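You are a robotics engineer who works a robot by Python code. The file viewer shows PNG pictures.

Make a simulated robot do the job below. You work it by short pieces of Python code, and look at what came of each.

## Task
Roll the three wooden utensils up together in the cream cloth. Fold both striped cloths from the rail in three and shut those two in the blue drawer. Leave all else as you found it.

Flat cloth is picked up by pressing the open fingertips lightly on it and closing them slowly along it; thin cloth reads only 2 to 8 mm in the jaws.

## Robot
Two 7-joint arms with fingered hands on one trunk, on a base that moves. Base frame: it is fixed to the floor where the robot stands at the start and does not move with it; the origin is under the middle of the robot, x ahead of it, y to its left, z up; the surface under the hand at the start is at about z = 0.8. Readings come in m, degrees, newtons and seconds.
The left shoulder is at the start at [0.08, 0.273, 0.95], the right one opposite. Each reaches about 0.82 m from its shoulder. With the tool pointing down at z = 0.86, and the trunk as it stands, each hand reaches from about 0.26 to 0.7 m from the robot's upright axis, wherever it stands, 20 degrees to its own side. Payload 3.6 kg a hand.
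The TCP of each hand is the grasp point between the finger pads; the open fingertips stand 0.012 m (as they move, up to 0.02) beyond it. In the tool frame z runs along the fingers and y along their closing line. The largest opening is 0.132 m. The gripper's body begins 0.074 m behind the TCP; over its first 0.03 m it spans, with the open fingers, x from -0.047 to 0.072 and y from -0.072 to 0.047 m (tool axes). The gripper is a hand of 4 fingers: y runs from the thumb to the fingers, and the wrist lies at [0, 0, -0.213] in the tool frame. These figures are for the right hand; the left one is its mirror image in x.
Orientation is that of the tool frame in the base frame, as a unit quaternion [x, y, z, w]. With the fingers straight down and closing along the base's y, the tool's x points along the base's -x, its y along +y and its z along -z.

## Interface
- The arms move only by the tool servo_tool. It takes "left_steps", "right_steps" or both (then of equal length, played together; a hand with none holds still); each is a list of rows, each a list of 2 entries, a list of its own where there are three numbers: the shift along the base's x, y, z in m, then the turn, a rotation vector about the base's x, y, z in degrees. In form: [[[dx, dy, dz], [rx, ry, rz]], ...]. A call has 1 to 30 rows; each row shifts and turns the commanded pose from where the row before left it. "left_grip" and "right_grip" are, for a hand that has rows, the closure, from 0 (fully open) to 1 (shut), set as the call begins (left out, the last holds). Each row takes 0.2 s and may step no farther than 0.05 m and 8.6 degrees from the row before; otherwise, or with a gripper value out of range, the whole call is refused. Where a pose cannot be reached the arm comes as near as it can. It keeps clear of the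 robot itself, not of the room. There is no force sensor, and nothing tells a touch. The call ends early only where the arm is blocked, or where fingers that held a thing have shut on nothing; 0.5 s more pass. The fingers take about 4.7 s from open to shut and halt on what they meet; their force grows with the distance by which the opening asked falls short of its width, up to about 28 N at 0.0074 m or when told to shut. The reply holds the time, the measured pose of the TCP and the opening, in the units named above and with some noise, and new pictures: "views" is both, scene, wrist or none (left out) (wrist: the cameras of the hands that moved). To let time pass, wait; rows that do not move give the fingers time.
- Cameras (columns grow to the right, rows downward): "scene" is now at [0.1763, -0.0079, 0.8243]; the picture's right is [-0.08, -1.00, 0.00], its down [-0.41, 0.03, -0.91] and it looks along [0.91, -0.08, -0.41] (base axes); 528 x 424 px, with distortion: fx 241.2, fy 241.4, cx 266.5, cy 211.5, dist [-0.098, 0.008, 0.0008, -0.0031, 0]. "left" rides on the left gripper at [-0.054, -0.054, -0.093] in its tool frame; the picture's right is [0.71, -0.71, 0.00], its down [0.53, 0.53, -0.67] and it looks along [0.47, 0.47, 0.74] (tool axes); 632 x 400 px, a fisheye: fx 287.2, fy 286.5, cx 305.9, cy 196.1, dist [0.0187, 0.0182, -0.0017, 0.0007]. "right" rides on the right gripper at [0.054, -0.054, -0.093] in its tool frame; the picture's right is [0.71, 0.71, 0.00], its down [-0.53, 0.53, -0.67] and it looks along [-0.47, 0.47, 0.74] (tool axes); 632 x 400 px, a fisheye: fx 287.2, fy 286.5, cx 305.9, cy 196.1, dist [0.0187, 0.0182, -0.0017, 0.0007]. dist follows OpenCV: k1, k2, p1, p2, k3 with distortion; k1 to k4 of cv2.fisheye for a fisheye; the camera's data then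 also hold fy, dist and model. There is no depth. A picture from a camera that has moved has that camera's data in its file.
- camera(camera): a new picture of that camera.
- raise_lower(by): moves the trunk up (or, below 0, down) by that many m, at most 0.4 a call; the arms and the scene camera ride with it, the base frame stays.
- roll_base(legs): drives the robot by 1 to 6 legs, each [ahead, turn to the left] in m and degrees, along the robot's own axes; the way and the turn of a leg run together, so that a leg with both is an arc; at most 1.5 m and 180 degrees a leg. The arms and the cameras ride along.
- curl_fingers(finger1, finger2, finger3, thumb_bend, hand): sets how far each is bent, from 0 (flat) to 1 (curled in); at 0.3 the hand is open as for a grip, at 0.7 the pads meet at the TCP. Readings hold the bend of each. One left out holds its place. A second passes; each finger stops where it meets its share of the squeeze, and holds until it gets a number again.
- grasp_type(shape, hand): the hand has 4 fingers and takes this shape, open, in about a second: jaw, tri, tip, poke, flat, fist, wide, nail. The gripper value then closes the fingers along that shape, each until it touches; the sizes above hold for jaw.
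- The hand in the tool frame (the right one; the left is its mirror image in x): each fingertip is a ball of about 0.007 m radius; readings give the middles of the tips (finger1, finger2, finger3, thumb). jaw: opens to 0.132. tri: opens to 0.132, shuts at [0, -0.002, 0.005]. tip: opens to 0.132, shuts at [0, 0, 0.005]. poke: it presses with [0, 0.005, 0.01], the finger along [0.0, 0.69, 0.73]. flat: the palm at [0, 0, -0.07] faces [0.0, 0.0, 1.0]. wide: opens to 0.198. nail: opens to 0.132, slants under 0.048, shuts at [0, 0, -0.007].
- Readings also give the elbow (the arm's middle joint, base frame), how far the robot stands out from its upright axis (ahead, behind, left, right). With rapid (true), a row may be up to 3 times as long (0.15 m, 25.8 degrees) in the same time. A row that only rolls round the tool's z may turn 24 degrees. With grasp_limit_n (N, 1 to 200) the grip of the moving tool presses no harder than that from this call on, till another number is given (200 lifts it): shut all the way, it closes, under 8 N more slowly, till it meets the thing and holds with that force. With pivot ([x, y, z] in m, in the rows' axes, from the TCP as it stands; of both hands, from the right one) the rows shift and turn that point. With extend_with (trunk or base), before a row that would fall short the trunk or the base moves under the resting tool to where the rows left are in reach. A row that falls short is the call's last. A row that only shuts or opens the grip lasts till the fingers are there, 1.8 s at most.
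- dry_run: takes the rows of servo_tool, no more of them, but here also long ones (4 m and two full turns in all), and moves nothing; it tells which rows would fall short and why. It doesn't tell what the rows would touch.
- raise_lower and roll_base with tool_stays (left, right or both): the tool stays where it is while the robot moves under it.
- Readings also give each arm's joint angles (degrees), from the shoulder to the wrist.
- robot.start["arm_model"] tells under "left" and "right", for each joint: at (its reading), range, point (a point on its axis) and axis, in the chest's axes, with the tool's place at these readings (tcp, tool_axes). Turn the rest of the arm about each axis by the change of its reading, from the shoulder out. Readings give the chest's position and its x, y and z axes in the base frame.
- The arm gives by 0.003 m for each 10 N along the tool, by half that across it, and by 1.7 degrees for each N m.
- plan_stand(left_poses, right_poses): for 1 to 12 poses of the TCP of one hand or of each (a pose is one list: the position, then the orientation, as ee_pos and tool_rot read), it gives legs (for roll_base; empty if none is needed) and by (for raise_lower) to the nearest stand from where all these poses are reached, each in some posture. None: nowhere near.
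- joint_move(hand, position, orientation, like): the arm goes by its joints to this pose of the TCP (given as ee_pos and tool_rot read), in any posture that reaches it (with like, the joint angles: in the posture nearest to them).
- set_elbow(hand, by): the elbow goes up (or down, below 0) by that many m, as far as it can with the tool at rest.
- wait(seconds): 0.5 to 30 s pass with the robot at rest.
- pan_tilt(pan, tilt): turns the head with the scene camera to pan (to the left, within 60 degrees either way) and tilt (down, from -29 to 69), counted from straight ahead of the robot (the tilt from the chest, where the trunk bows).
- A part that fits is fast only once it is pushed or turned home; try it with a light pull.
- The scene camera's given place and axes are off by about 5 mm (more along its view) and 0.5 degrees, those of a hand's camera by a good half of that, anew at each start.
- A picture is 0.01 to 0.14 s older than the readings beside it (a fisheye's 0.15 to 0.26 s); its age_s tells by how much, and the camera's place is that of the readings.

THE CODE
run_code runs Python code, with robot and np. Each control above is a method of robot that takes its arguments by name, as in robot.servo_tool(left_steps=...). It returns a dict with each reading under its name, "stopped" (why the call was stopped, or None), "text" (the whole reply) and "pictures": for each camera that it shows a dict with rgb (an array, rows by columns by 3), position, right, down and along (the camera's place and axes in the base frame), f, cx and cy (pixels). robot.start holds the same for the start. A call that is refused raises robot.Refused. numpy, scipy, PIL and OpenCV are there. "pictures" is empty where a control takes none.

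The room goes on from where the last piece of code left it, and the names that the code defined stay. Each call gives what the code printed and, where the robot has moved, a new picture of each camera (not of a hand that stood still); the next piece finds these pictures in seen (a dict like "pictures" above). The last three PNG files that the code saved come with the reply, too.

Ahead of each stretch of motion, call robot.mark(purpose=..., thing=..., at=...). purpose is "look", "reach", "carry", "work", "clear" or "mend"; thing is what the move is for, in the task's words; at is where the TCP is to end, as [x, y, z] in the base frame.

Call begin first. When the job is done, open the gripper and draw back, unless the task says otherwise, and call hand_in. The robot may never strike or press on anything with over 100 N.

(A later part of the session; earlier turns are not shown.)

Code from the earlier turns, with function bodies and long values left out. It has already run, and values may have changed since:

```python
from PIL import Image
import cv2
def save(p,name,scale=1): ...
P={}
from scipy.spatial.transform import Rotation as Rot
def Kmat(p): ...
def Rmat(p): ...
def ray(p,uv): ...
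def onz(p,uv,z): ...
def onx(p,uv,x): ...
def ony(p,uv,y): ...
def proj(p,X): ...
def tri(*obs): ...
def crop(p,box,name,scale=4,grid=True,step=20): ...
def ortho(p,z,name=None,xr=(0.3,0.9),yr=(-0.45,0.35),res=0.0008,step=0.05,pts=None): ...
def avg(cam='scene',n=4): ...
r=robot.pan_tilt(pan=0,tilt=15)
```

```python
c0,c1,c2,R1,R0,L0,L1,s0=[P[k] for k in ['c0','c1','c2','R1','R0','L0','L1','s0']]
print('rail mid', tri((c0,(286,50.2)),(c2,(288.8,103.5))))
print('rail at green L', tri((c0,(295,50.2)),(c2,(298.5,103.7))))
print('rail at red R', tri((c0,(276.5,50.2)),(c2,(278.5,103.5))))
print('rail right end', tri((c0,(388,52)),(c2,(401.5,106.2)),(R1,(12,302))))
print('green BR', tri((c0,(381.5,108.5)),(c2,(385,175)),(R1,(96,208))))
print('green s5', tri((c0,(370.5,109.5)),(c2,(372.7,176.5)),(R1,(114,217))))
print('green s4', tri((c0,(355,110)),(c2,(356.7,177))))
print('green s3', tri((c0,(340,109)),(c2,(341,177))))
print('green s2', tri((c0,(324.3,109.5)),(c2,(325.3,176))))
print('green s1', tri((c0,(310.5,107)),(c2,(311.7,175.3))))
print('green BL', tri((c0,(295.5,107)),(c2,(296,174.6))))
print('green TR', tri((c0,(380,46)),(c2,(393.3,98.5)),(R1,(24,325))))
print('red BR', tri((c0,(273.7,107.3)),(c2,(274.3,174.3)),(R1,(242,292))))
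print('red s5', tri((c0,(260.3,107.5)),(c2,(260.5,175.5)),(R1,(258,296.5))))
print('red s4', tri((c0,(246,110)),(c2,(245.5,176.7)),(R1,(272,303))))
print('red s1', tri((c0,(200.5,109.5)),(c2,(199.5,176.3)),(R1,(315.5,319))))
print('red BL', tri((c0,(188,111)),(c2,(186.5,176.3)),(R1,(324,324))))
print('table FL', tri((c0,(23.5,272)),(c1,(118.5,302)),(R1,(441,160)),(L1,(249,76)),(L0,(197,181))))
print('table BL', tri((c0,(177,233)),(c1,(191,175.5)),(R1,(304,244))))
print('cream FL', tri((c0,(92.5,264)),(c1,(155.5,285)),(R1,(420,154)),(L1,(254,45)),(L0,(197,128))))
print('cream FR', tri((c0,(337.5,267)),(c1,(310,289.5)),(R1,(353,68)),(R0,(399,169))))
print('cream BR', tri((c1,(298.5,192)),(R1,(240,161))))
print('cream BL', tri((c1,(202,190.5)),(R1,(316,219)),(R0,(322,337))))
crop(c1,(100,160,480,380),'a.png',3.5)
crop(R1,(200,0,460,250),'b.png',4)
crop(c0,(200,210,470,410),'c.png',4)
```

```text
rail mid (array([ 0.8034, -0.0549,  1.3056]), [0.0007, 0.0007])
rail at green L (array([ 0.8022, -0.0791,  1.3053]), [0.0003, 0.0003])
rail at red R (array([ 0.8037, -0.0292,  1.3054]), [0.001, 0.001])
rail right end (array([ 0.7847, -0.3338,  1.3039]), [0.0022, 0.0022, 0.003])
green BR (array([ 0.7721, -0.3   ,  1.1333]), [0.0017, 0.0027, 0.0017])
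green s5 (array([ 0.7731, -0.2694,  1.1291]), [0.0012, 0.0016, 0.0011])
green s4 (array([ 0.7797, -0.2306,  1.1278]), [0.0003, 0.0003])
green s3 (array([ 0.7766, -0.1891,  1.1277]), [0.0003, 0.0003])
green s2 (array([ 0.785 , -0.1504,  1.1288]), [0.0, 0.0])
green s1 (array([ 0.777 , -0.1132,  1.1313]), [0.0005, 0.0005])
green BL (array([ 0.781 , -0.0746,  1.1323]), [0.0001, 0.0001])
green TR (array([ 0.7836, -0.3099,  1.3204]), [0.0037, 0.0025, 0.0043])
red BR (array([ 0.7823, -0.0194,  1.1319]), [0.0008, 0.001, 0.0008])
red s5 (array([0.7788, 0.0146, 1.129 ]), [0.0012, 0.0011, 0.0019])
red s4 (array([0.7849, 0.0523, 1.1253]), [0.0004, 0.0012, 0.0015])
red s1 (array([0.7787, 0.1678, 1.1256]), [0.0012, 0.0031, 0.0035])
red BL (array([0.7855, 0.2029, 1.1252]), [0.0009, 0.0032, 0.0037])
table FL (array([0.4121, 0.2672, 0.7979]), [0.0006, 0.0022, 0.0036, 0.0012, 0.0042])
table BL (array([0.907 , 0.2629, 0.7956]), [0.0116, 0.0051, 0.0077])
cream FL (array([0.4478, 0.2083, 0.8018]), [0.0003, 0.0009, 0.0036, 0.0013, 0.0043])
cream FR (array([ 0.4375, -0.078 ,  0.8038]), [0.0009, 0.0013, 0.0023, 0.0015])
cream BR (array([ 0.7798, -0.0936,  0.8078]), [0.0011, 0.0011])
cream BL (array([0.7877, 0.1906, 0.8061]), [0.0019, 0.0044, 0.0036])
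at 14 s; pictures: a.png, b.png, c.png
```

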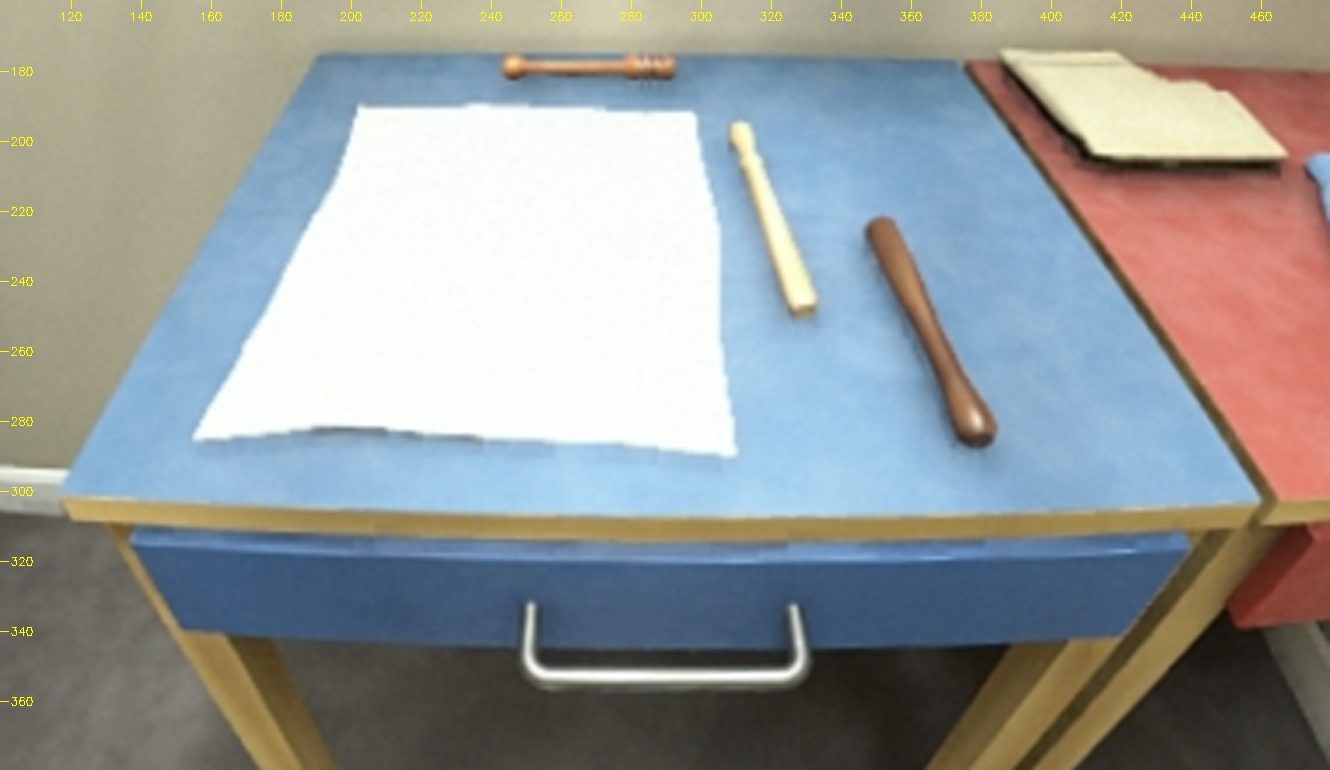

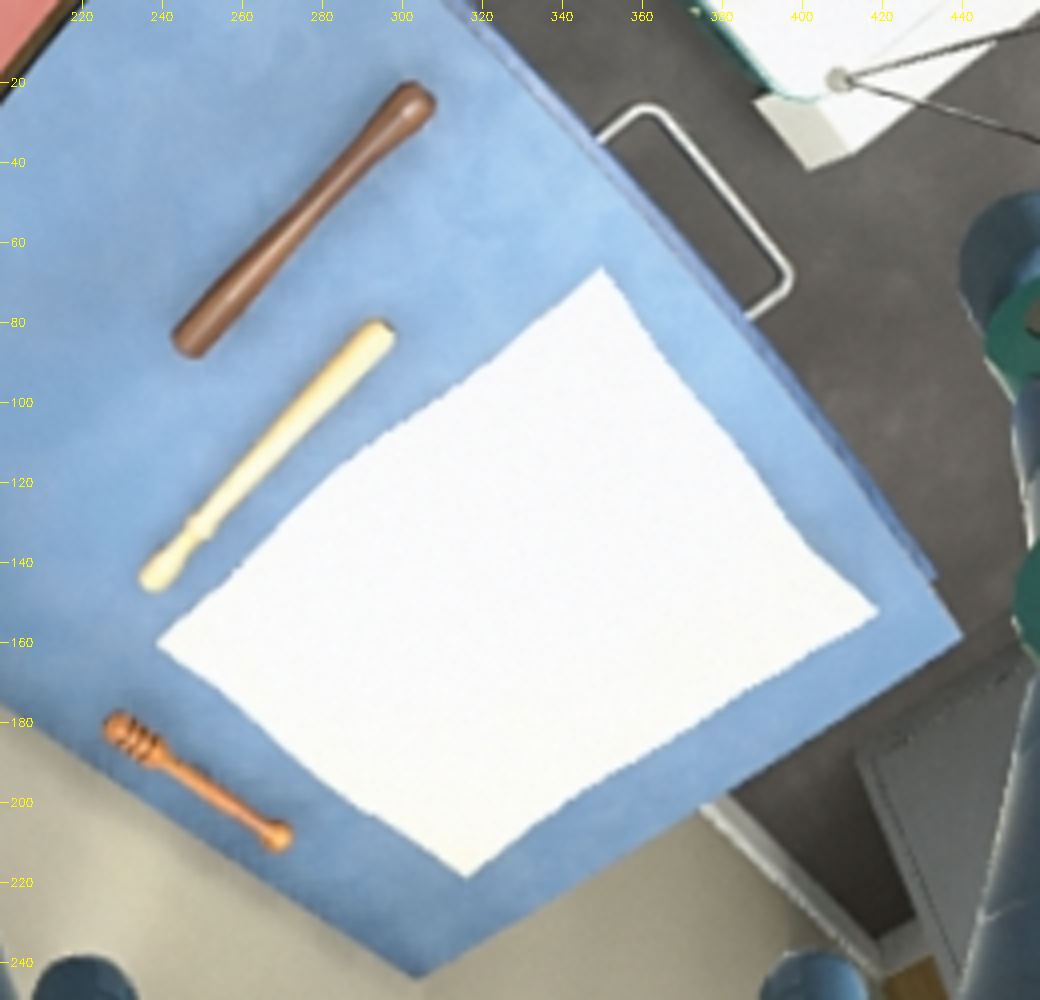

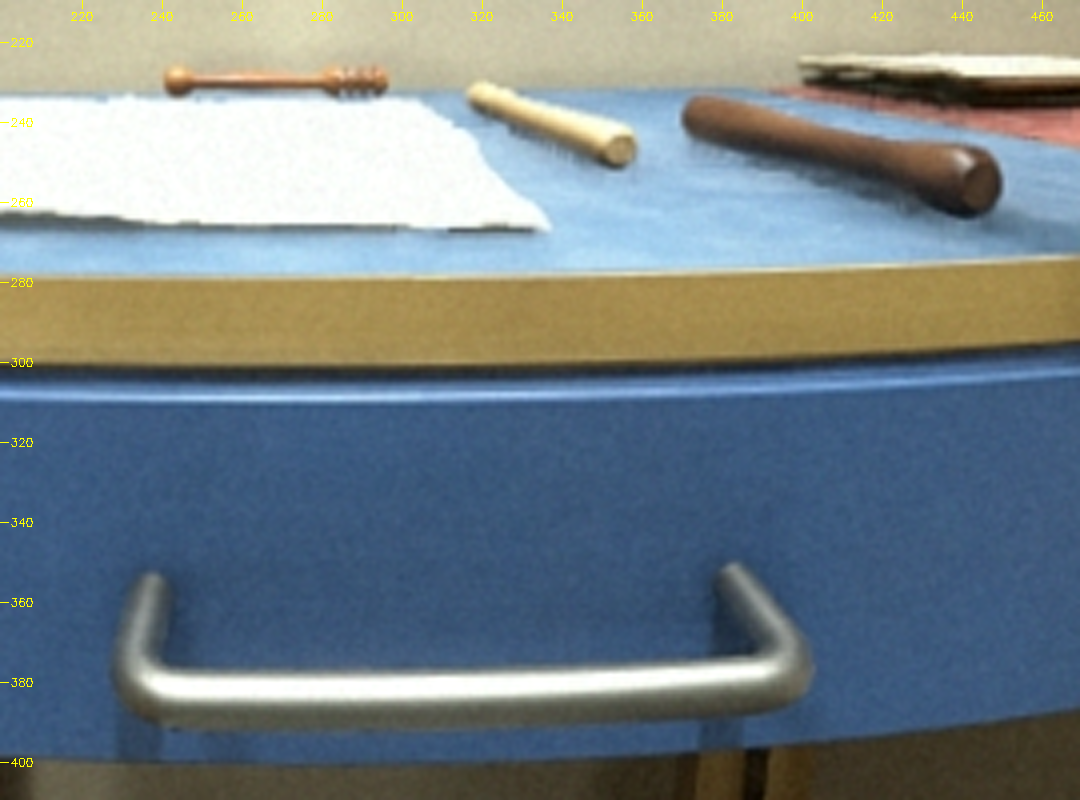

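```python
print('dip knob', tri((c0,(244,229.5)),(c1,(246.5,178.7)),(R1,(269,208.3))))
print('dip head end', tri((c0,(296.5,229.7)),(c1,(293,179)),(R1,(226.5,180))))
print('dip neck', tri((c0,(281,229.7)),(c1,(278.5,179)),(R1,(240.5,189.3))))
print('light near', tri((c0,(354.5,247)),(c1,(329.3,248)),(R1,(295.5,81.5))))
print('light far', tri((c0,(319,233.5)),(c1,(311,196)),(R1,(236.5,146))))
print('dark near', tri((c0,(445,255)),(c1,(379.3,284)),(R1,(305,23))))
print('dark far', tri((c0,(374,238.5)),(c1,(350.5,224)),(R1,(246,86.5))))
print('handle L root', tri((c0,(237.7,356.5)),(c1,(251.5,333.3))))
print('handle R root', tri((c0,(382.5,354)),(c1,(326.5,333.7))))
print('handle L corner', tri((c0,(236,382)),(c1,(252.5,351.5)),(R1,(396,68.5))))
print('handle R corner', tri((c0,(395.5,378.5)),(c1,(327.3,351.7)),(R1,(361.5,26.5))))
print('handle mid', tri((c0,(316,384)),(c1,(290,353.5))))
print('drawer TL', tri((c0,(42,299)),(c1,(137,315)),(R1,(433,144))))
print('drawer BL', tri((c0,(53,384)),(c1,(151,339.5))))
print('drawer TR', onx(c1,(439,316),0.40), 'BR',onx(c1,(419,341.5),0.40))
print('table FR', onz(c1,(459.5,303),0.8),'BR',onz(c1,(374,177.3),0.8),'BL',onz(c1,(191,175.7),0.8),'FL',onz(c1,(118,302.3),0.8))
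print('table BL R1', onz(R1,(303.7,244),0.8),'FL',onz(R1,(440,158.5),0.8))
print('cream R1',[onz(R1,u,0.803) for u in [(350,66.5),(419,152),(316,219),(238.7,160.3)]])
print('cream c1',[onz(c1,u,0.803) for u in [(310,290),(155,285.5),(202,190),(298.5,192)]])
print('bracket wall', tri((c0,(389,87)),(c2,(397,130))))
ortho(R1,0.812,'a.png',xr=(0.3,0.95))
ortho(c1,0.812,'b.png',xr=(0.3,0.95))
ortho(R0,0.812,'c.png',xr=(0.3,0.95))
```

```text
dip knob (array([0.849 , 0.0621, 0.8134]), [0.0011, 0.0015, 0.0023])
dip head end (array([ 0.8499, -0.084 ,  0.8132]), [0.0003, 0.0004, 0.0003])
dip neck (array([ 0.8486, -0.0391,  0.8135]), [0.0014, 0.0009, 0.0005])
light near (array([ 0.5412, -0.1356,  0.8092]), [0.0006, 0.0008, 0.0003])
light far (array([ 0.7496, -0.1262,  0.8115]), [0.0003, 0.0004, 0.0001])
dark near (array([ 0.4412, -0.2087,  0.8129]), [0.0024, 0.0013, 0.0019])
dark far (array([ 0.6183, -0.2026,  0.8135]), [0.0001, 0.0, 0.0001])
handle L root (array([0.3979, 0.0277, 0.7253]), [0.0001, 0.0001])
handle R root (array([ 0.395 , -0.1136,  0.7257]), [0.0001, 0.0001])
handle L corner (array([0.3686, 0.0237, 0.7176]), [0.0029, 0.0017, 0.0034])
handle R corner (array([ 0.3657, -0.1112,  0.7194]), [0.0013, 0.0018, 0.0017])
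handle mid (array([ 0.3607, -0.0416,  0.7233]), [0.0007, 0.0007])
drawer TL (array([0.4057, 0.2346, 0.769 ]), [0.0042, 0.0023, 0.0062])
drawer BL (array([0.4086, 0.2408, 0.6701]), [0.0012, 0.0012])
drawer TR [ 0.4    -0.3312  0.7597] BR [ 0.4    -0.3317  0.66  ]
table FR [ 0.3993 -0.3541  0.8   ] BR [ 0.8938 -0.3692  0.8   ] BL [0.9018 0.2561 0.8   ] FL [0.409  0.2636 0.8   ]
table BL R1 [0.9015 0.2485 0.8   ] FL [0.4141 0.2553 0.8   ]
cream R1 [array([ 0.4408, -0.0819,  0.803 ]), array([0.4474, 0.1959, 0.803 ]), array([0.7915, 0.1886, 0.803 ]), array([ 0.7846, -0.0949,  0.803 ])]
cream c1 [array([ 0.4382, -0.0791,  0.803 ]), array([0.446 , 0.2072, 0.803 ]), array([0.799, 0.195, 0.803]), array([ 0.7865, -0.0956,  0.803 ])]
bracket wall (array([ 0.8887, -0.3859,  1.2555]), [0.0006, 0.0006])
at 14 s; pictures: a.png, b.png, c.png
```

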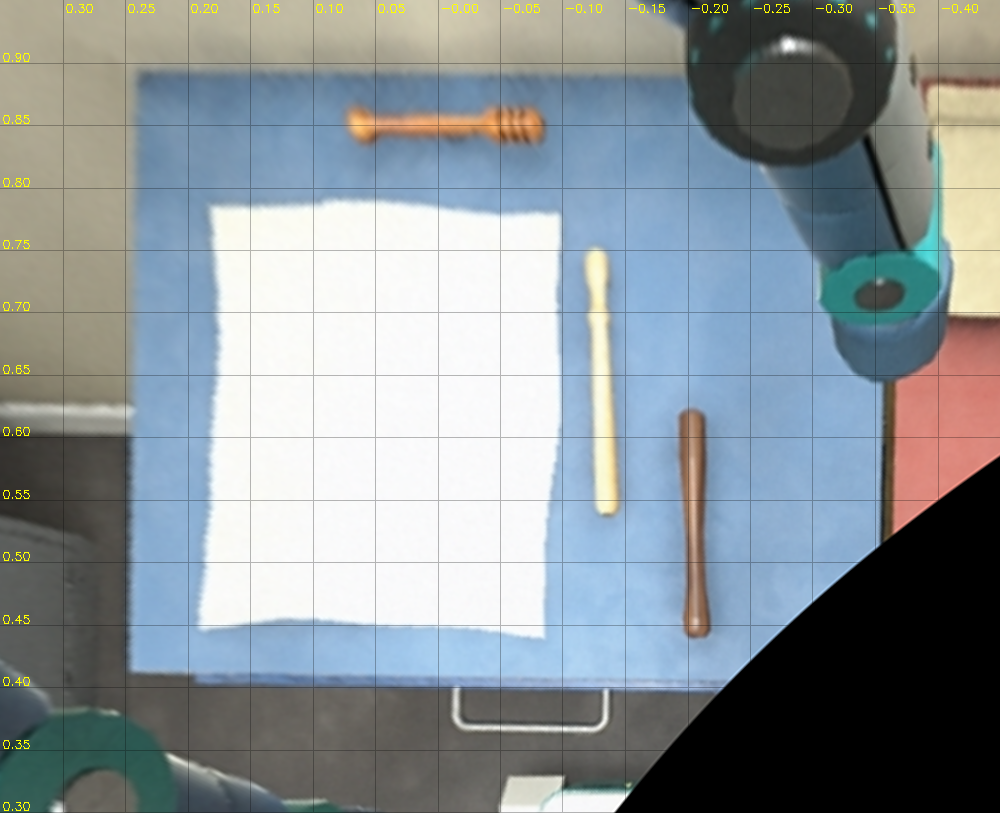

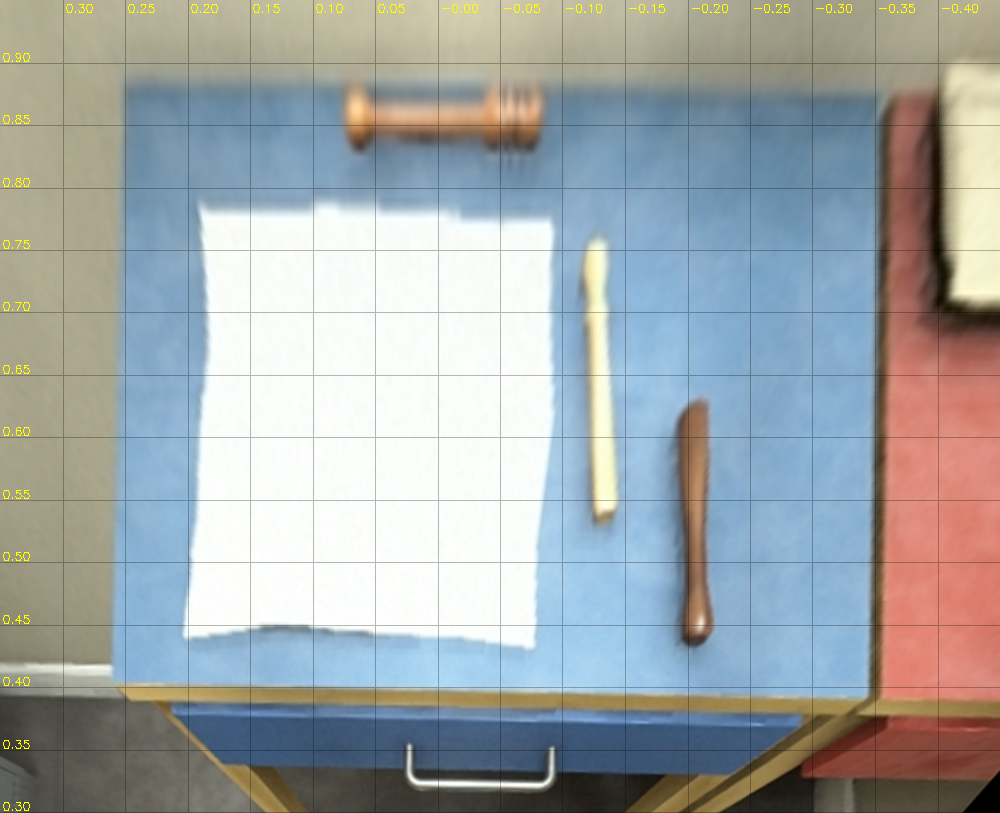

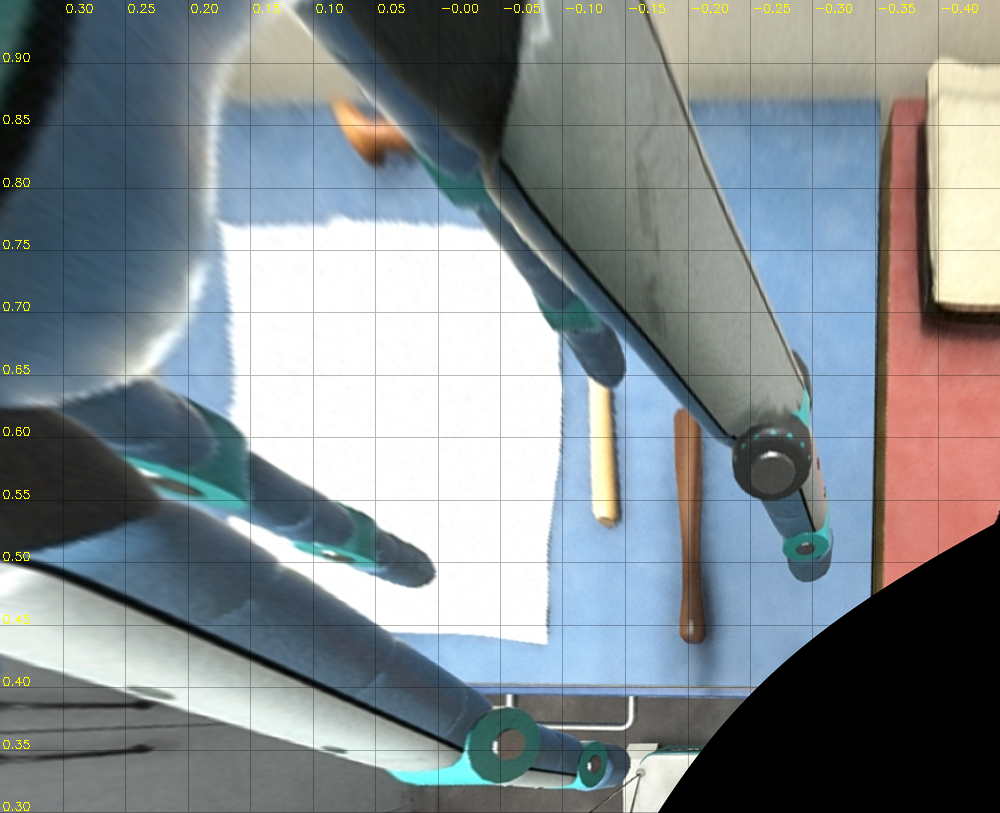

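```python
P['L1']=L1=avg('left')
crop(L1,(290,0,632,300),'a.png',3.3)
crop(L0,(290,0,632,300),'b.png',3.3)
crop(R1,(350,0,632,200),'c.png',3.5)
```

```text
at 14 s; pictures: a.png, b.png, c.png
```

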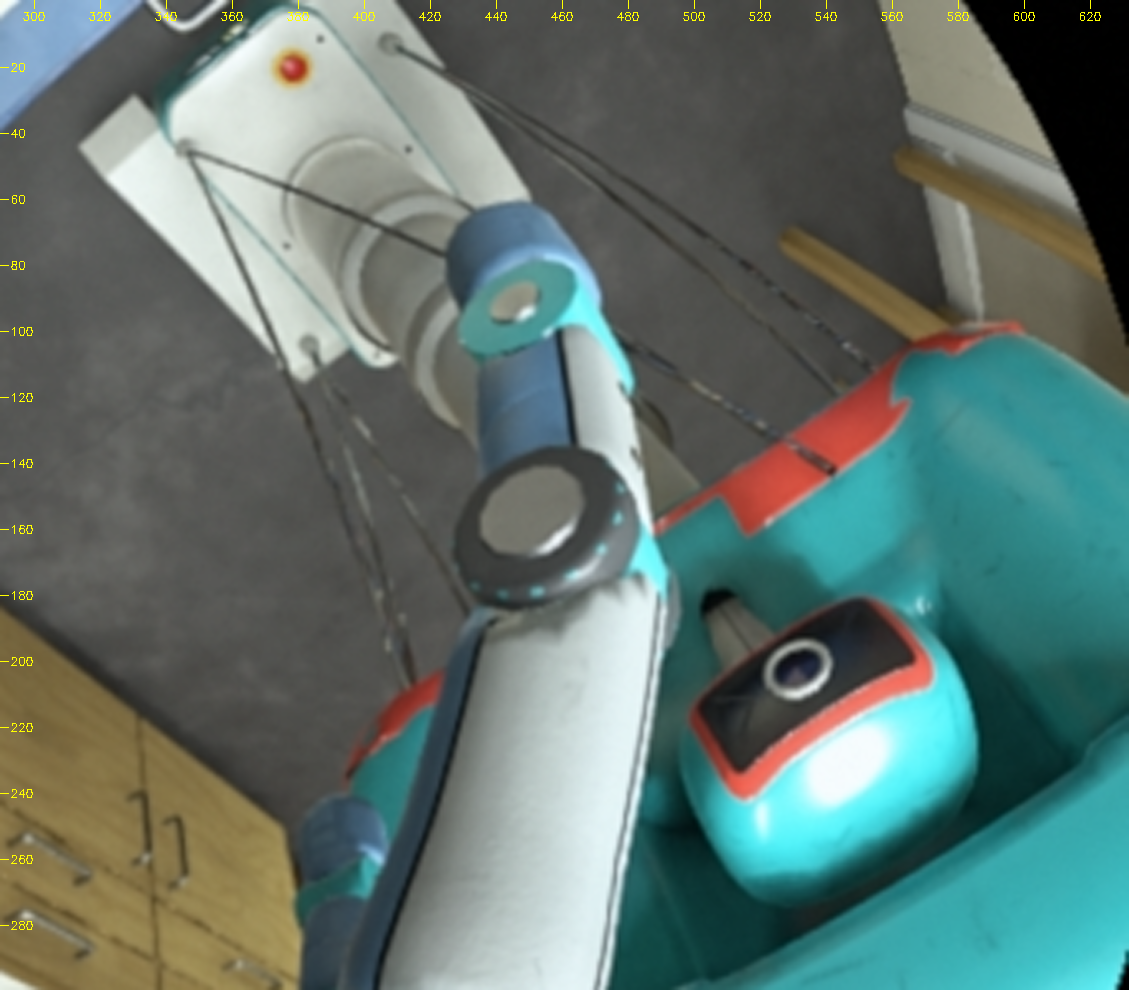

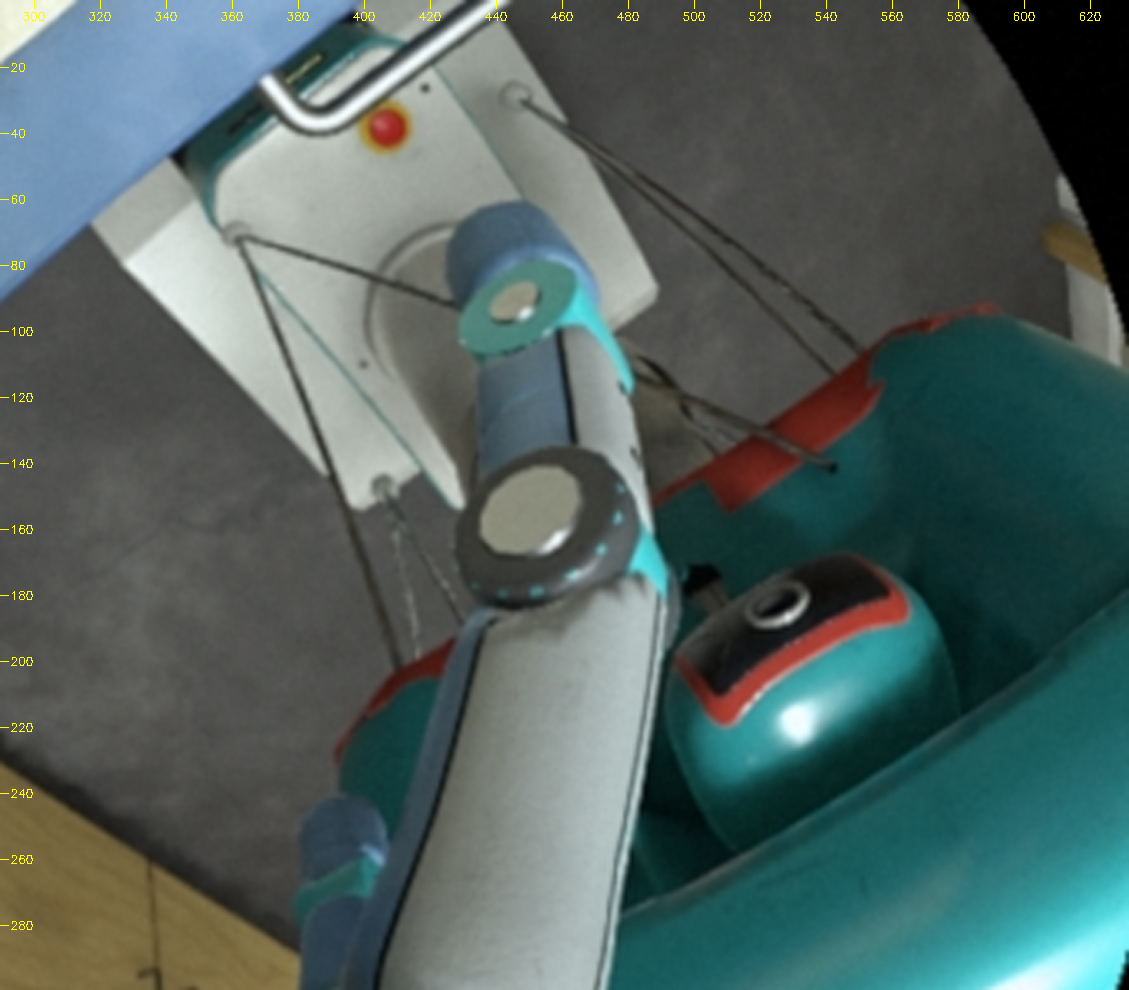

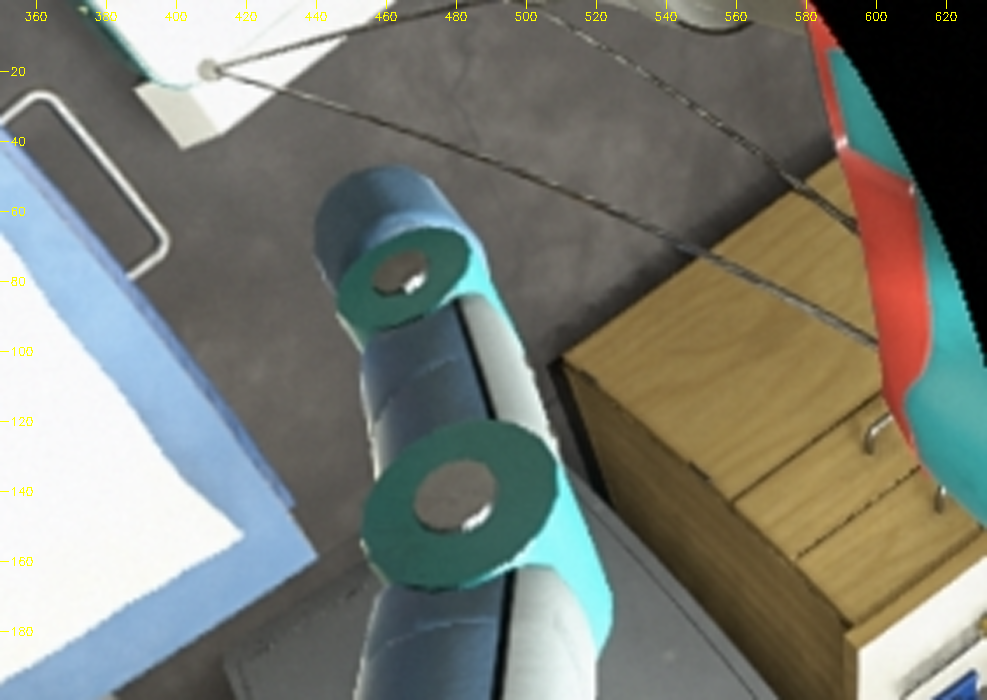

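```python
print('base FL top', tri((L1,(313.5,44)),(L0,(317,68)),(R1,(402,42))))
print('wire anchor', tri((L1,(345,44.5)),(L0,(361,70.5)),(R1,(409.5,19.5))))
print('anchor R', tri((L1,(407.5,13)),(L0,(446,28.5))))
print('anchor BL', tri((L1,(383.5,104)),(L0,(406,147.5))))
print('estop', tri((L1,(378.5,20)),(L0,(407,38))))
# chest points: use chest-fixed frames
def chestframe(rd): return np.array(rd['chest position']),np.array(rd['chest axes']).T
print('chest edge via R1/L1', tri((L1,(516.5,161.5)),(R1,(608,121))), tri((L1,(401,224)),(R1,(608,121))))
for x in (0.05,0.1,0.15): print(x,onx(L1,[(516.5,161.5),(542,142),(598,99),(412,205),(395,234)],x))
AM=robot.start['arm_model']
def fk(hand,q,full=False):
    m=AM[hand]; R=np.eye(3); t=np.zeros(3); pts=[];ax=[]
    for i in range(7):
        a=np.array(m['axis'][i]);a/=np.linalg.norm(a); p=np.array(m['point'][i])
        pts.append(R@p+t); ax.append(R@a)
        Ri=Rot.from_rotvec(a*np.radians(q[i]-m['at'][i])).as_matrix()
        t=R@(p-Ri@p)+t; R=R@Ri
    T=R@np.array(m['tcp'])+t; A=R@np.array(m['tool_axes']).T
    return (T,A,np.array(pts),np.array(ax)) if full else (T,A)
rd=robot.camera(camera='scene')
print(rd.keys())
for h in ('left','right'):
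    T,A=fk(h,robot.start[h+'_joint angles']); cp,cR=chestframe(robot.start); print(cp+cR@T, robot.start[h+'_ee_pos'], T)
    T,A=fk(h,rd[h+'_joint angles']); cp,cR=chestframe(rd); print(cp+cR@T, rd[h+'_ee_pos'],T)
```

```text
base FL top (array([0.2439, 0.2184, 0.0581]), [0.0034, 0.0108, 0.0078])
wire anchor (array([0.18  , 0.1081, 0.2044]), [0.003, 0.0057, 0.0042])
anchor R (array([ 0.1321, -0.1604,  0.25  ]), [0.0005, 0.0005])
anchor BL (array([-0.1096,  0.1545,  0.2559]), [0.0014, 0.0014])
estop (array([ 0.1856, -0.0511,  0.2664]), [0.0016, 0.0016])
chest edge via R1/L1 (array([ 0.2206, -0.0013,  1.1887]), [0.0007, 0.0007]) (array([0.0964, 0.1852, 1.0576]), [0.0043, 0.0043])
0.05 [[ 0.05   -0.0415  1.0457]
 [ 0.05   -0.1001  1.043 ]
 [ 0.05   -0.2379  1.0414]
 [ 0.05    0.1675  0.9942]
 [ 0.05    0.2194  1.0362]]
0.1 [[ 0.1    -0.0298  1.0873]
 [ 0.1    -0.0812  1.085 ]
 [ 0.1    -0.2021  1.0836]
 [ 0.1     0.1536  1.0421]
 [ 0.1     0.1991  1.0791]]
0.15 [[ 0.15   -0.018   1.129 ]
 [ 0.15   -0.0623  1.127 ]
 [ 0.15   -0.1663  1.1258]
 [ 0.15    0.1397  1.0901]
 [ 0.15    0.1789  1.1219]]
dict_keys(['stopped', 'text', 'taken', 'pictures'])
[0.4035 0.1077 0.944 ] [0.4042, 0.1078, 0.9423] [0.3539 0.1078 0.0855]
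Traceback (most recent call last):
  File "code9", line 24, in <module>
    T,A=fk(h,rd[h+'_joint angles']); cp,cR=chestframe(rd); print(cp+cR@T, rd[h+'_ee_pos'],T)
             ~~^^^^^^^^^^^^^^^^^^^
KeyError: 'left_joint angles'
at 14 s; pictures: none, as the robot has not moved
```

```python
crop(c1,(120,320,420,424),'a.png',4)
print(onz(c1,[(207,416),(199,414),(352,417),(346,416),(365,416)],0.0))
print('leg top',onx(c0,[(54,386),(94,392),(470,400),(496,397)],0.425))
def Rz(a): return Rot.from_euler('z',a,degrees=True)
def Ry(a): return Rot.from_euler('y',a,degrees=True)
def Rx(a): return Rot.from_euler('x',a,degrees=True)
DOWN=Rot.from_quat([0,1,0,0])
def ori(yaw=0,fwd=0,side=0):
    # yaw about z first; then fwd>0: fingers point forward (+x); side>0: fingers point to +y
    return Rx(side)*Ry(-fwd)*Rz(yaw)*DOWN
def chest_guess(bx,z,by=0,head=0):
    f=np.clip((1.2754-z)/0.35,0,2); pitch=0.27+10.4*f**1.5; 
    R=Rz(head)*Ry(pitch); return np.array([bx,by,0])+Rz(head).apply([0.0046+0.038*f**1.5,0,z]),R.as_matrix()
from scipy.optimize import least_squares
def ik(hand,pos,rot,chest,q0,w=0.002):
    cp,cR=chest; T0=cR.T@(np.array(pos)-cp); A0=cR.T@rot.as_matrix(); rg=np.array(AM[hand]['range'])
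    q0=np.clip(np.array(q0,float),rg[:,0]+1.01,rg[:,1]-1.01)
    def f(q):
        T,A=fk(hand,q); return np.r_[(T-T0)*10,Rot.from_matrix(A@A0.T).as_rotvec()*2,w*np.radians(q-q0)]
    s=least_squares(f,q0,bounds=(rg[:,0]+1,rg[:,1]-1)); e=f(s.x)
    return s.x,np.linalg.norm(e[:3])/10,np.degrees(np.linalg.norm(e[3:6])/2)
qL=[103.6,45.2,-60.8,95.2,-68.2,106.1,-12.4]; qR=[115.3,60.6,-87.1,94.7,-60.0,94.0,146.7]
for cz in (1.275,1.2,1.12):
  ch=chest_guess(0.145,cz)
  for nm,h,p,o in [('dip R',"right",(0.849,-0.01,0.817),ori(45,30)),('dip R',"right",(0.849,-0.01,0.817),ori(45,40)),('dip L','left',(0.849,-0.01,0.817),ori(135,35)),
      ('spur','right',(0.645,-0.131,0.816),ori(-45)),('spur','right',(0.645,-0.131,0.816),ori(135)),('place','right',(0.57,0.055,0.817),ori(45)),('edge','right',(0.455,-0.03,0.812),ori(90)),('edgeL','left',(0.455,0.14,0.812),ori(90)),
      ('turn','right',(0.62,0.055,0.83),ori(45,-40)),('turn','right',(0.57,0.055,0.83),ori(45,35)),('push','right',(0.8,0.055,0.85),ori(45,30))]:
    q,e,ea=ik(h,p,o,ch,qL if h=='left' else qR); print(cz,nm,q.round(),round(e,4),round(ea,1))
```

```text
[[ 0.4223  0.2328  0.    ]
 [ 0.4282  0.266   0.    ]
 [ 0.4098 -0.3431  0.    ]
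 [ 0.4149 -0.3196  0.    ]
 [ 0.4097 -0.397   0.    ]]
leg top [[ 0.425   0.2548  0.6547]
 [ 0.425   0.2006  0.654 ]
 [ 0.425  -0.2537  0.6317]
 [ 0.425  -0.2956  0.628 ]]
1.275 dip R [  68.   -7.  -90.   11. -114.   30.   95.] 0.0597 8.7
1.275 dip R [  66.   -8.  -91.   11. -132.   26.  109.] 0.0525 6.1
1.275 dip L [  67.   -9.  -87.   11. -127.   28.  103.] 0.0622 8.1
1.275 spur [  91.    9. -146.   60.  -32.   33.  171.] 0.0002 0.2
1.275 spur [  73.   22. -103.   61.  -88.   55.   10.] 0.0 0.0
1.275 place [  77.   -4. -106.   49.  -86.   58.  115.] 0.0 0.0
1.275 edge [  78.   14. -112.   94. -110.   54.  105.] 0.0 0.0
1.275 edgeL [  39.   35.  -74.  108. -134.   83.   79.] 0.0 0.0
1.275 turn [ 73. -11. -92.  11. -65.  82.  78.] 0.0568 17.2
1.275 turn [  80.   -4. -115.   75. -136.   64.  168.] 0.0 0.0
1.275 push [  72.  -14.  -91.   11. -116.   38.  101.] 0.0385 6.8
1.2 dip R [  77.   -6.  -90.   11. -106.   39.   90.] 0.0314 5.8
1.2 dip R [  75.   -8.  -91.   11. -120.   34.  102.] 0.021 3.3
1.2 dip L [  76.   -9.  -89.   11. -115.   36.   97.] 0.0322 5.5
1.2 spur [ 105.   14. -146.   74.  -29.   32.  171.] 0.0006 0.6
1.2 spur [  81.   30. -100.   75.  -88.   60.   16.] 0.0 0.0
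1.2 place [  87.    4. -101.   65.  -86.   62.  123.] 0.0 0.0
1.2 edge [  86.   20. -106.  106. -105.   60.  108.] 0.0 0.0
1.2 edgeL [  46.   39.  -71.  120. -126.   91.   85.] 0.0 0.0
1.2 turn [ 81. -10. -91.  11. -60.  91.  80.] 0.0423 12.9
1.2 turn [  90.    2. -109.   89. -131.   70.  169.] 0.0 0.0
1.2 push [  82.  -13.  -91.   11. -107.   47.   97.] 0.0161 3.5
1.12 dip R [ 87.  -5. -93.  11. -96.  49.  86.] 0.0099 2.2
1.12 dip R [  90.   -1. -112.   26.  -97.   41.  108.] 0.0 0.0
1.12 dip L [  87.   -7.  -88.   11. -108.   46.   92.] 0.0089 1.9
1.12 spur [ 119.   19. -146.   85.  -26.   34.  171.] 0.0002 0.2
1.12 spur [ 89.  38. -95.  86. -86.  67.  19.] 0.0 0.0
1.12 place [ 97.  11. -96.  76. -83.  68. 128.] 0.0 0.0
1.12 edge [ 94.  26. -98. 115. -98.  66. 109.] 0.0 0.0
1.12 edgeL [  58.   43.  -68.  129. -114.   96.   93.] 0.0 0.0
1.12 turn [ 90.  -9. -91.  11. -54. 101.  82.] 0.0296 8.8
1.12 turn [ 101.    8. -102.   99. -124.   75.  168.] 0.0 0.0
1.12 push [  94.  -12. -104.   12.  -85.   55.   94.] 0.0001 0.0
at 14 s; pictures: a.png
```

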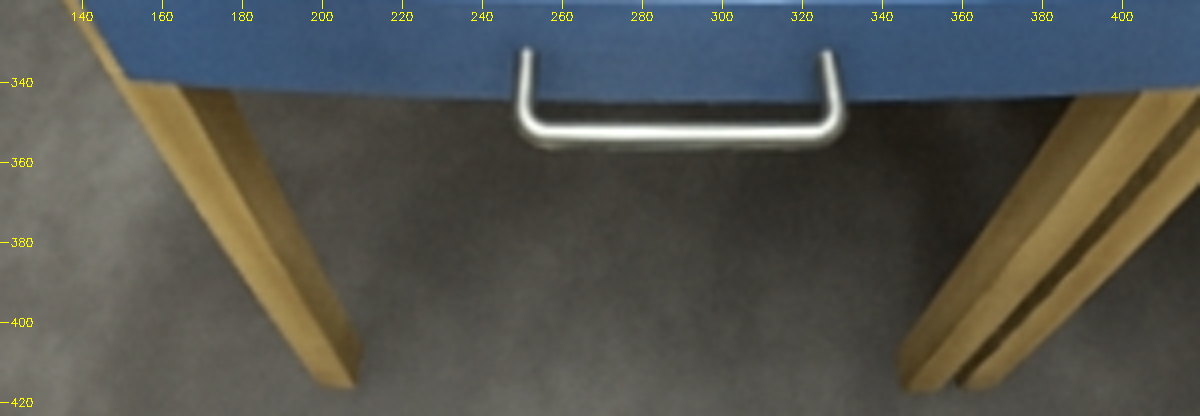

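```python
from scipy.interpolate import PchipInterpolator
from scipy.spatial.transform import Slerp
ST={}; CMD={}
def upd(r,sync=False):
    if 'left_ee_pos' in r:
        ST.clear(); ST.update({k:v for k,v in r.items() if k not in('pictures','text')})
        if sync or not CMD:
            for h in('left','right'): CMD[h]=(np.array(r[h+'_ee_pos'],float),Rot.from_quat(r[h+'_tool_rot']))
    return r
def meas(h): return np.array(ST[h+'_ee_pos'],float),Rot.from_quat(ST[h+'_tool_rot'])
def tips(h):
    p,R=meas(h); return p+R.apply(np.array(ST[h+'_fingertips']))
def show(*hs):
    for h in hs or('left','right'):
        p,R=meas(h); e=p-CMD[h][0]; ea=(R*CMD[h][1].inv()).as_rotvec(degrees=True)
        print(h,'pos',p,'err mm',(e*1000).round(1),'deg',ea.round(1),'w',ST[h+'_grip_width'],ST[h+'_shape'],'bend',ST[h+'_bend'],'\n   q',ST[h+'_joint angles'],'elbow',ST[h+'_elbow'],'\n   tips(tool)',ST[h+'_fingertips'])
    print('t',ST['time_s'],'stopped',ST['stopped'],'chest',ST['chest position'],'base',ST['robot x, y, heading'])
def plan(W,v=0.04,w=7.5,nmin=1,ease=True,start=None):
    """W: {hand:[(pos,Rot),...]} with equal counts; v may be a list per segment"""
    hs=list(W); n=len(W[hs[0]]); K={}
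    for h in hs:
        cur=(start or CMD)[h]; ks=[cur]
        for p,R in W[h]: ks.append((ks[-1][0] if p is None else np.array(p,float), ks[-1][1] if R is None else R))
        K[h]=ks
    vs=v if hasattr(v,'__len__') else [v]*n; ws=w if hasattr(w,'__len__') else [w]*n
    dur=np.array([max([0.3]+[max(np.linalg.norm(K[h][i+1][0]-K[h][i][0])/vs[i],np.degrees((K[h][i+1][1]*K[h][i][1].inv()).magnitude())/ws[i]) for h in hs]) for i in range(n)])
    T=np.r_[0,np.cumsum(dur)]; N=max(nmin,int(np.ceil(T[-1]+(1.5 if ease else 0))))
    while True:
        vel=np.ones(N)
        if ease and N>=4: vel[0]=vel[-1]=0.4; vel[1]=vel[-2]=0.8
        t=np.r_[0,np.cumsum(vel)]/vel.sum()*T[-1]; t[-1]=T[-1]; rows={};ok=True;traj={}
        for h in hs:
            Pp=np.array([k[0] for k in K[h]]); p=PchipInterpolator(T,Pp)(t); R=Slerp(T,Rot.concatenate([k[1] for k in K[h]]))(np.clip(t,0,T[-1]))
            dp=np.diff(p,axis=0); dr=(R[1:]*R[:-1].inv()).as_rotvec(degrees=True)
            if np.linalg.norm(dp,axis=1).max()>0.0495 or np.linalg.norm(dr,axis=1).max()>8.5: ok=False
            rows[h]=[[a.round(5).tolist(),b.round(3).tolist()] for a,b in zip(dp,dr)]; traj[h]=(p,R)
        if ok: return rows,traj
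        N+=1
def dry(L=None,R=None,**k):
    W={h:x for h,x in(('left',L),('right',R)) if x}; rows,_=plan(W,**k); N=len(list(rows.values())[0])
    if N>30:
        rows={h:[[ (np.array(r[i][0])+(np.array(r[i+1][0]) if i+1<N else 0)).tolist(), ((Rot.from_rotvec(r[i+1][1],degrees=True) if i+1<N else Rot.identity())*Rot.from_rotvec(r[i][1],degrees=True)).as_rotvec(degrees=True).tolist()] for i in range(0,N,2)] for h,r in rows.items()}
    r=robot.dry_run(**{h+'_steps':x for h,x in rows.items()}); print('rows',N,r['text']); return r
def go(L=None,R=None,lg=None,rg=None,lim=None,views=None,hold=0,**k):
    W={h:x for h,x in(('left',L),('right',R)) if x}; rows,traj=plan(W,**k)
    for h in rows: rows[h]+= [[[0,0,0],[0,0,0]]]*hold
    N=len(list(rows.values())[0]); nc=int(np.ceil(N/30)); sz=int(np.ceil(N/nc))
    for i in range(0,N,sz):
        a={h+'_steps':x[i:i+sz] for h,x in rows.items()}
        if i==0:
            if lg is not None:a['left_grip']=float(lg)
            if rg is not None:a['right_grip']=float(rg)
            if lim is not None:a['grasp_limit_n']=lim
        if views and i+sz>=N:a['views']=views
        r=upd(robot.servo_tool(**a))
        extra=[l for l in r['text'].split('\n') if not l.startswith(('time_s','left_','right_','trunk travel','robot x','stands out','chest ','head pan'))]
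        if extra: print('NOTE',extra)
        if r['stopped'] or any('short' in l for l in extra):
            print('STOPPED',r['stopped']); 
            for h in rows: CMD[h]=meas(h)
            raise RuntimeError('move ended early')
        for h in rows:
            j=min(i+sz,len(traj[h][0])-1); CMD[h]=(traj[h][0][j],traj[h][1][j])
    return r
def grip(lg=None,rg=None,lim=None,n=1,views=None):
    a={}
    if lg is not None:a.update(left_steps=[[[0,0,0],[0,0,0]]]*n,left_grip=float(lg))
    if rg is not None:a.update(right_steps=[[[0,0,0],[0,0,0]]]*n,right_grip=float(rg))
    if lim is not None:a['grasp_limit_n']=lim
    if views:a['views']=views
    r=upd(robot.servo_tool(**a))
    if r['stopped']: print('STOPPED',r['stopped'])
    return r
def G(width): return float(np.clip(1-width/0.132,0,1))
robot.mark(purpose="reach",thing="light wooden utensil (spurtle)",at=[0.645,-0.131,0.816])
upd(robot.raise_lower(by=-0.15))
upd(robot.pan_tilt(pan=0,tilt=38))
r=upd(robot.roll_base(legs=[[0.145,0]]),sync=True)
print(r['text'])
P['c3']=avg(); ortho(P['c3'],0.812,'a.png',xr=(0.35,0.95)); save(P['c3'],'b.png',2)
```

```text
time_s: 19.6
left_ee_pos: [0.5466, 0.1079, 1.1427]
left_tool_rot: [-0.001, 1.0, -0.003, 0.004]
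left_grip_width: 0.1319
left_shape: jaw
left_bend: [0.3, 0.3, 0.3, 0.3]
left_fingertips: [[-0.0738, 0.0003, 0.0048], [0.0003, 0.0736, 0.0057], [0.0726, -0.0004, 0.0053], [0.0006, -0.0732, 0.0047]]
left_joint angles: [101.2, 43.5, -53.8, 96.7, -71.0, 111.0, -9.1]
left_elbow: [0.4761, 0.3659, 1.2431]
right_ee_pos: [0.5834, -0.2026, 1.1325]
right_tool_rot: [-0.002, 1.0, -0.002, 0.003]
right_grip_width: 0.1319
right_shape: jaw
right_bend: [0.3, 0.3, 0.3, 0.3]
right_fingertips: [[0.0716, -0.0002, 0.0052], [-0.0002, 0.0722, 0.0048], [-0.0719, -0.0005, 0.0054], [-0.0003, -0.0726, 0.0059]]
right_joint angles: [107.8, 60.8, -72.8, 96.5, -65.4, 101.1, 151.7]
right_elbow: [0.4271, -0.4369, 1.2799]
trunk travel left (down, up): [-0.403, 0.272]
robot x, y, heading: [0.1432, -0.002, 0.2]
stands out: [0.52, 0.25, 0.43, 0.5]
chest position: [0.1513, 0.0, 1.1263]
chest axes: [[0.9993, 0.0, -0.0368], [0.0, 1.0, 0.0], [0.0368, 0.0, 0.9993]]
head pan, tilt: [0.0, 38.0]
at 20 s; pictures: scene, right, left, a.png, b.png
```

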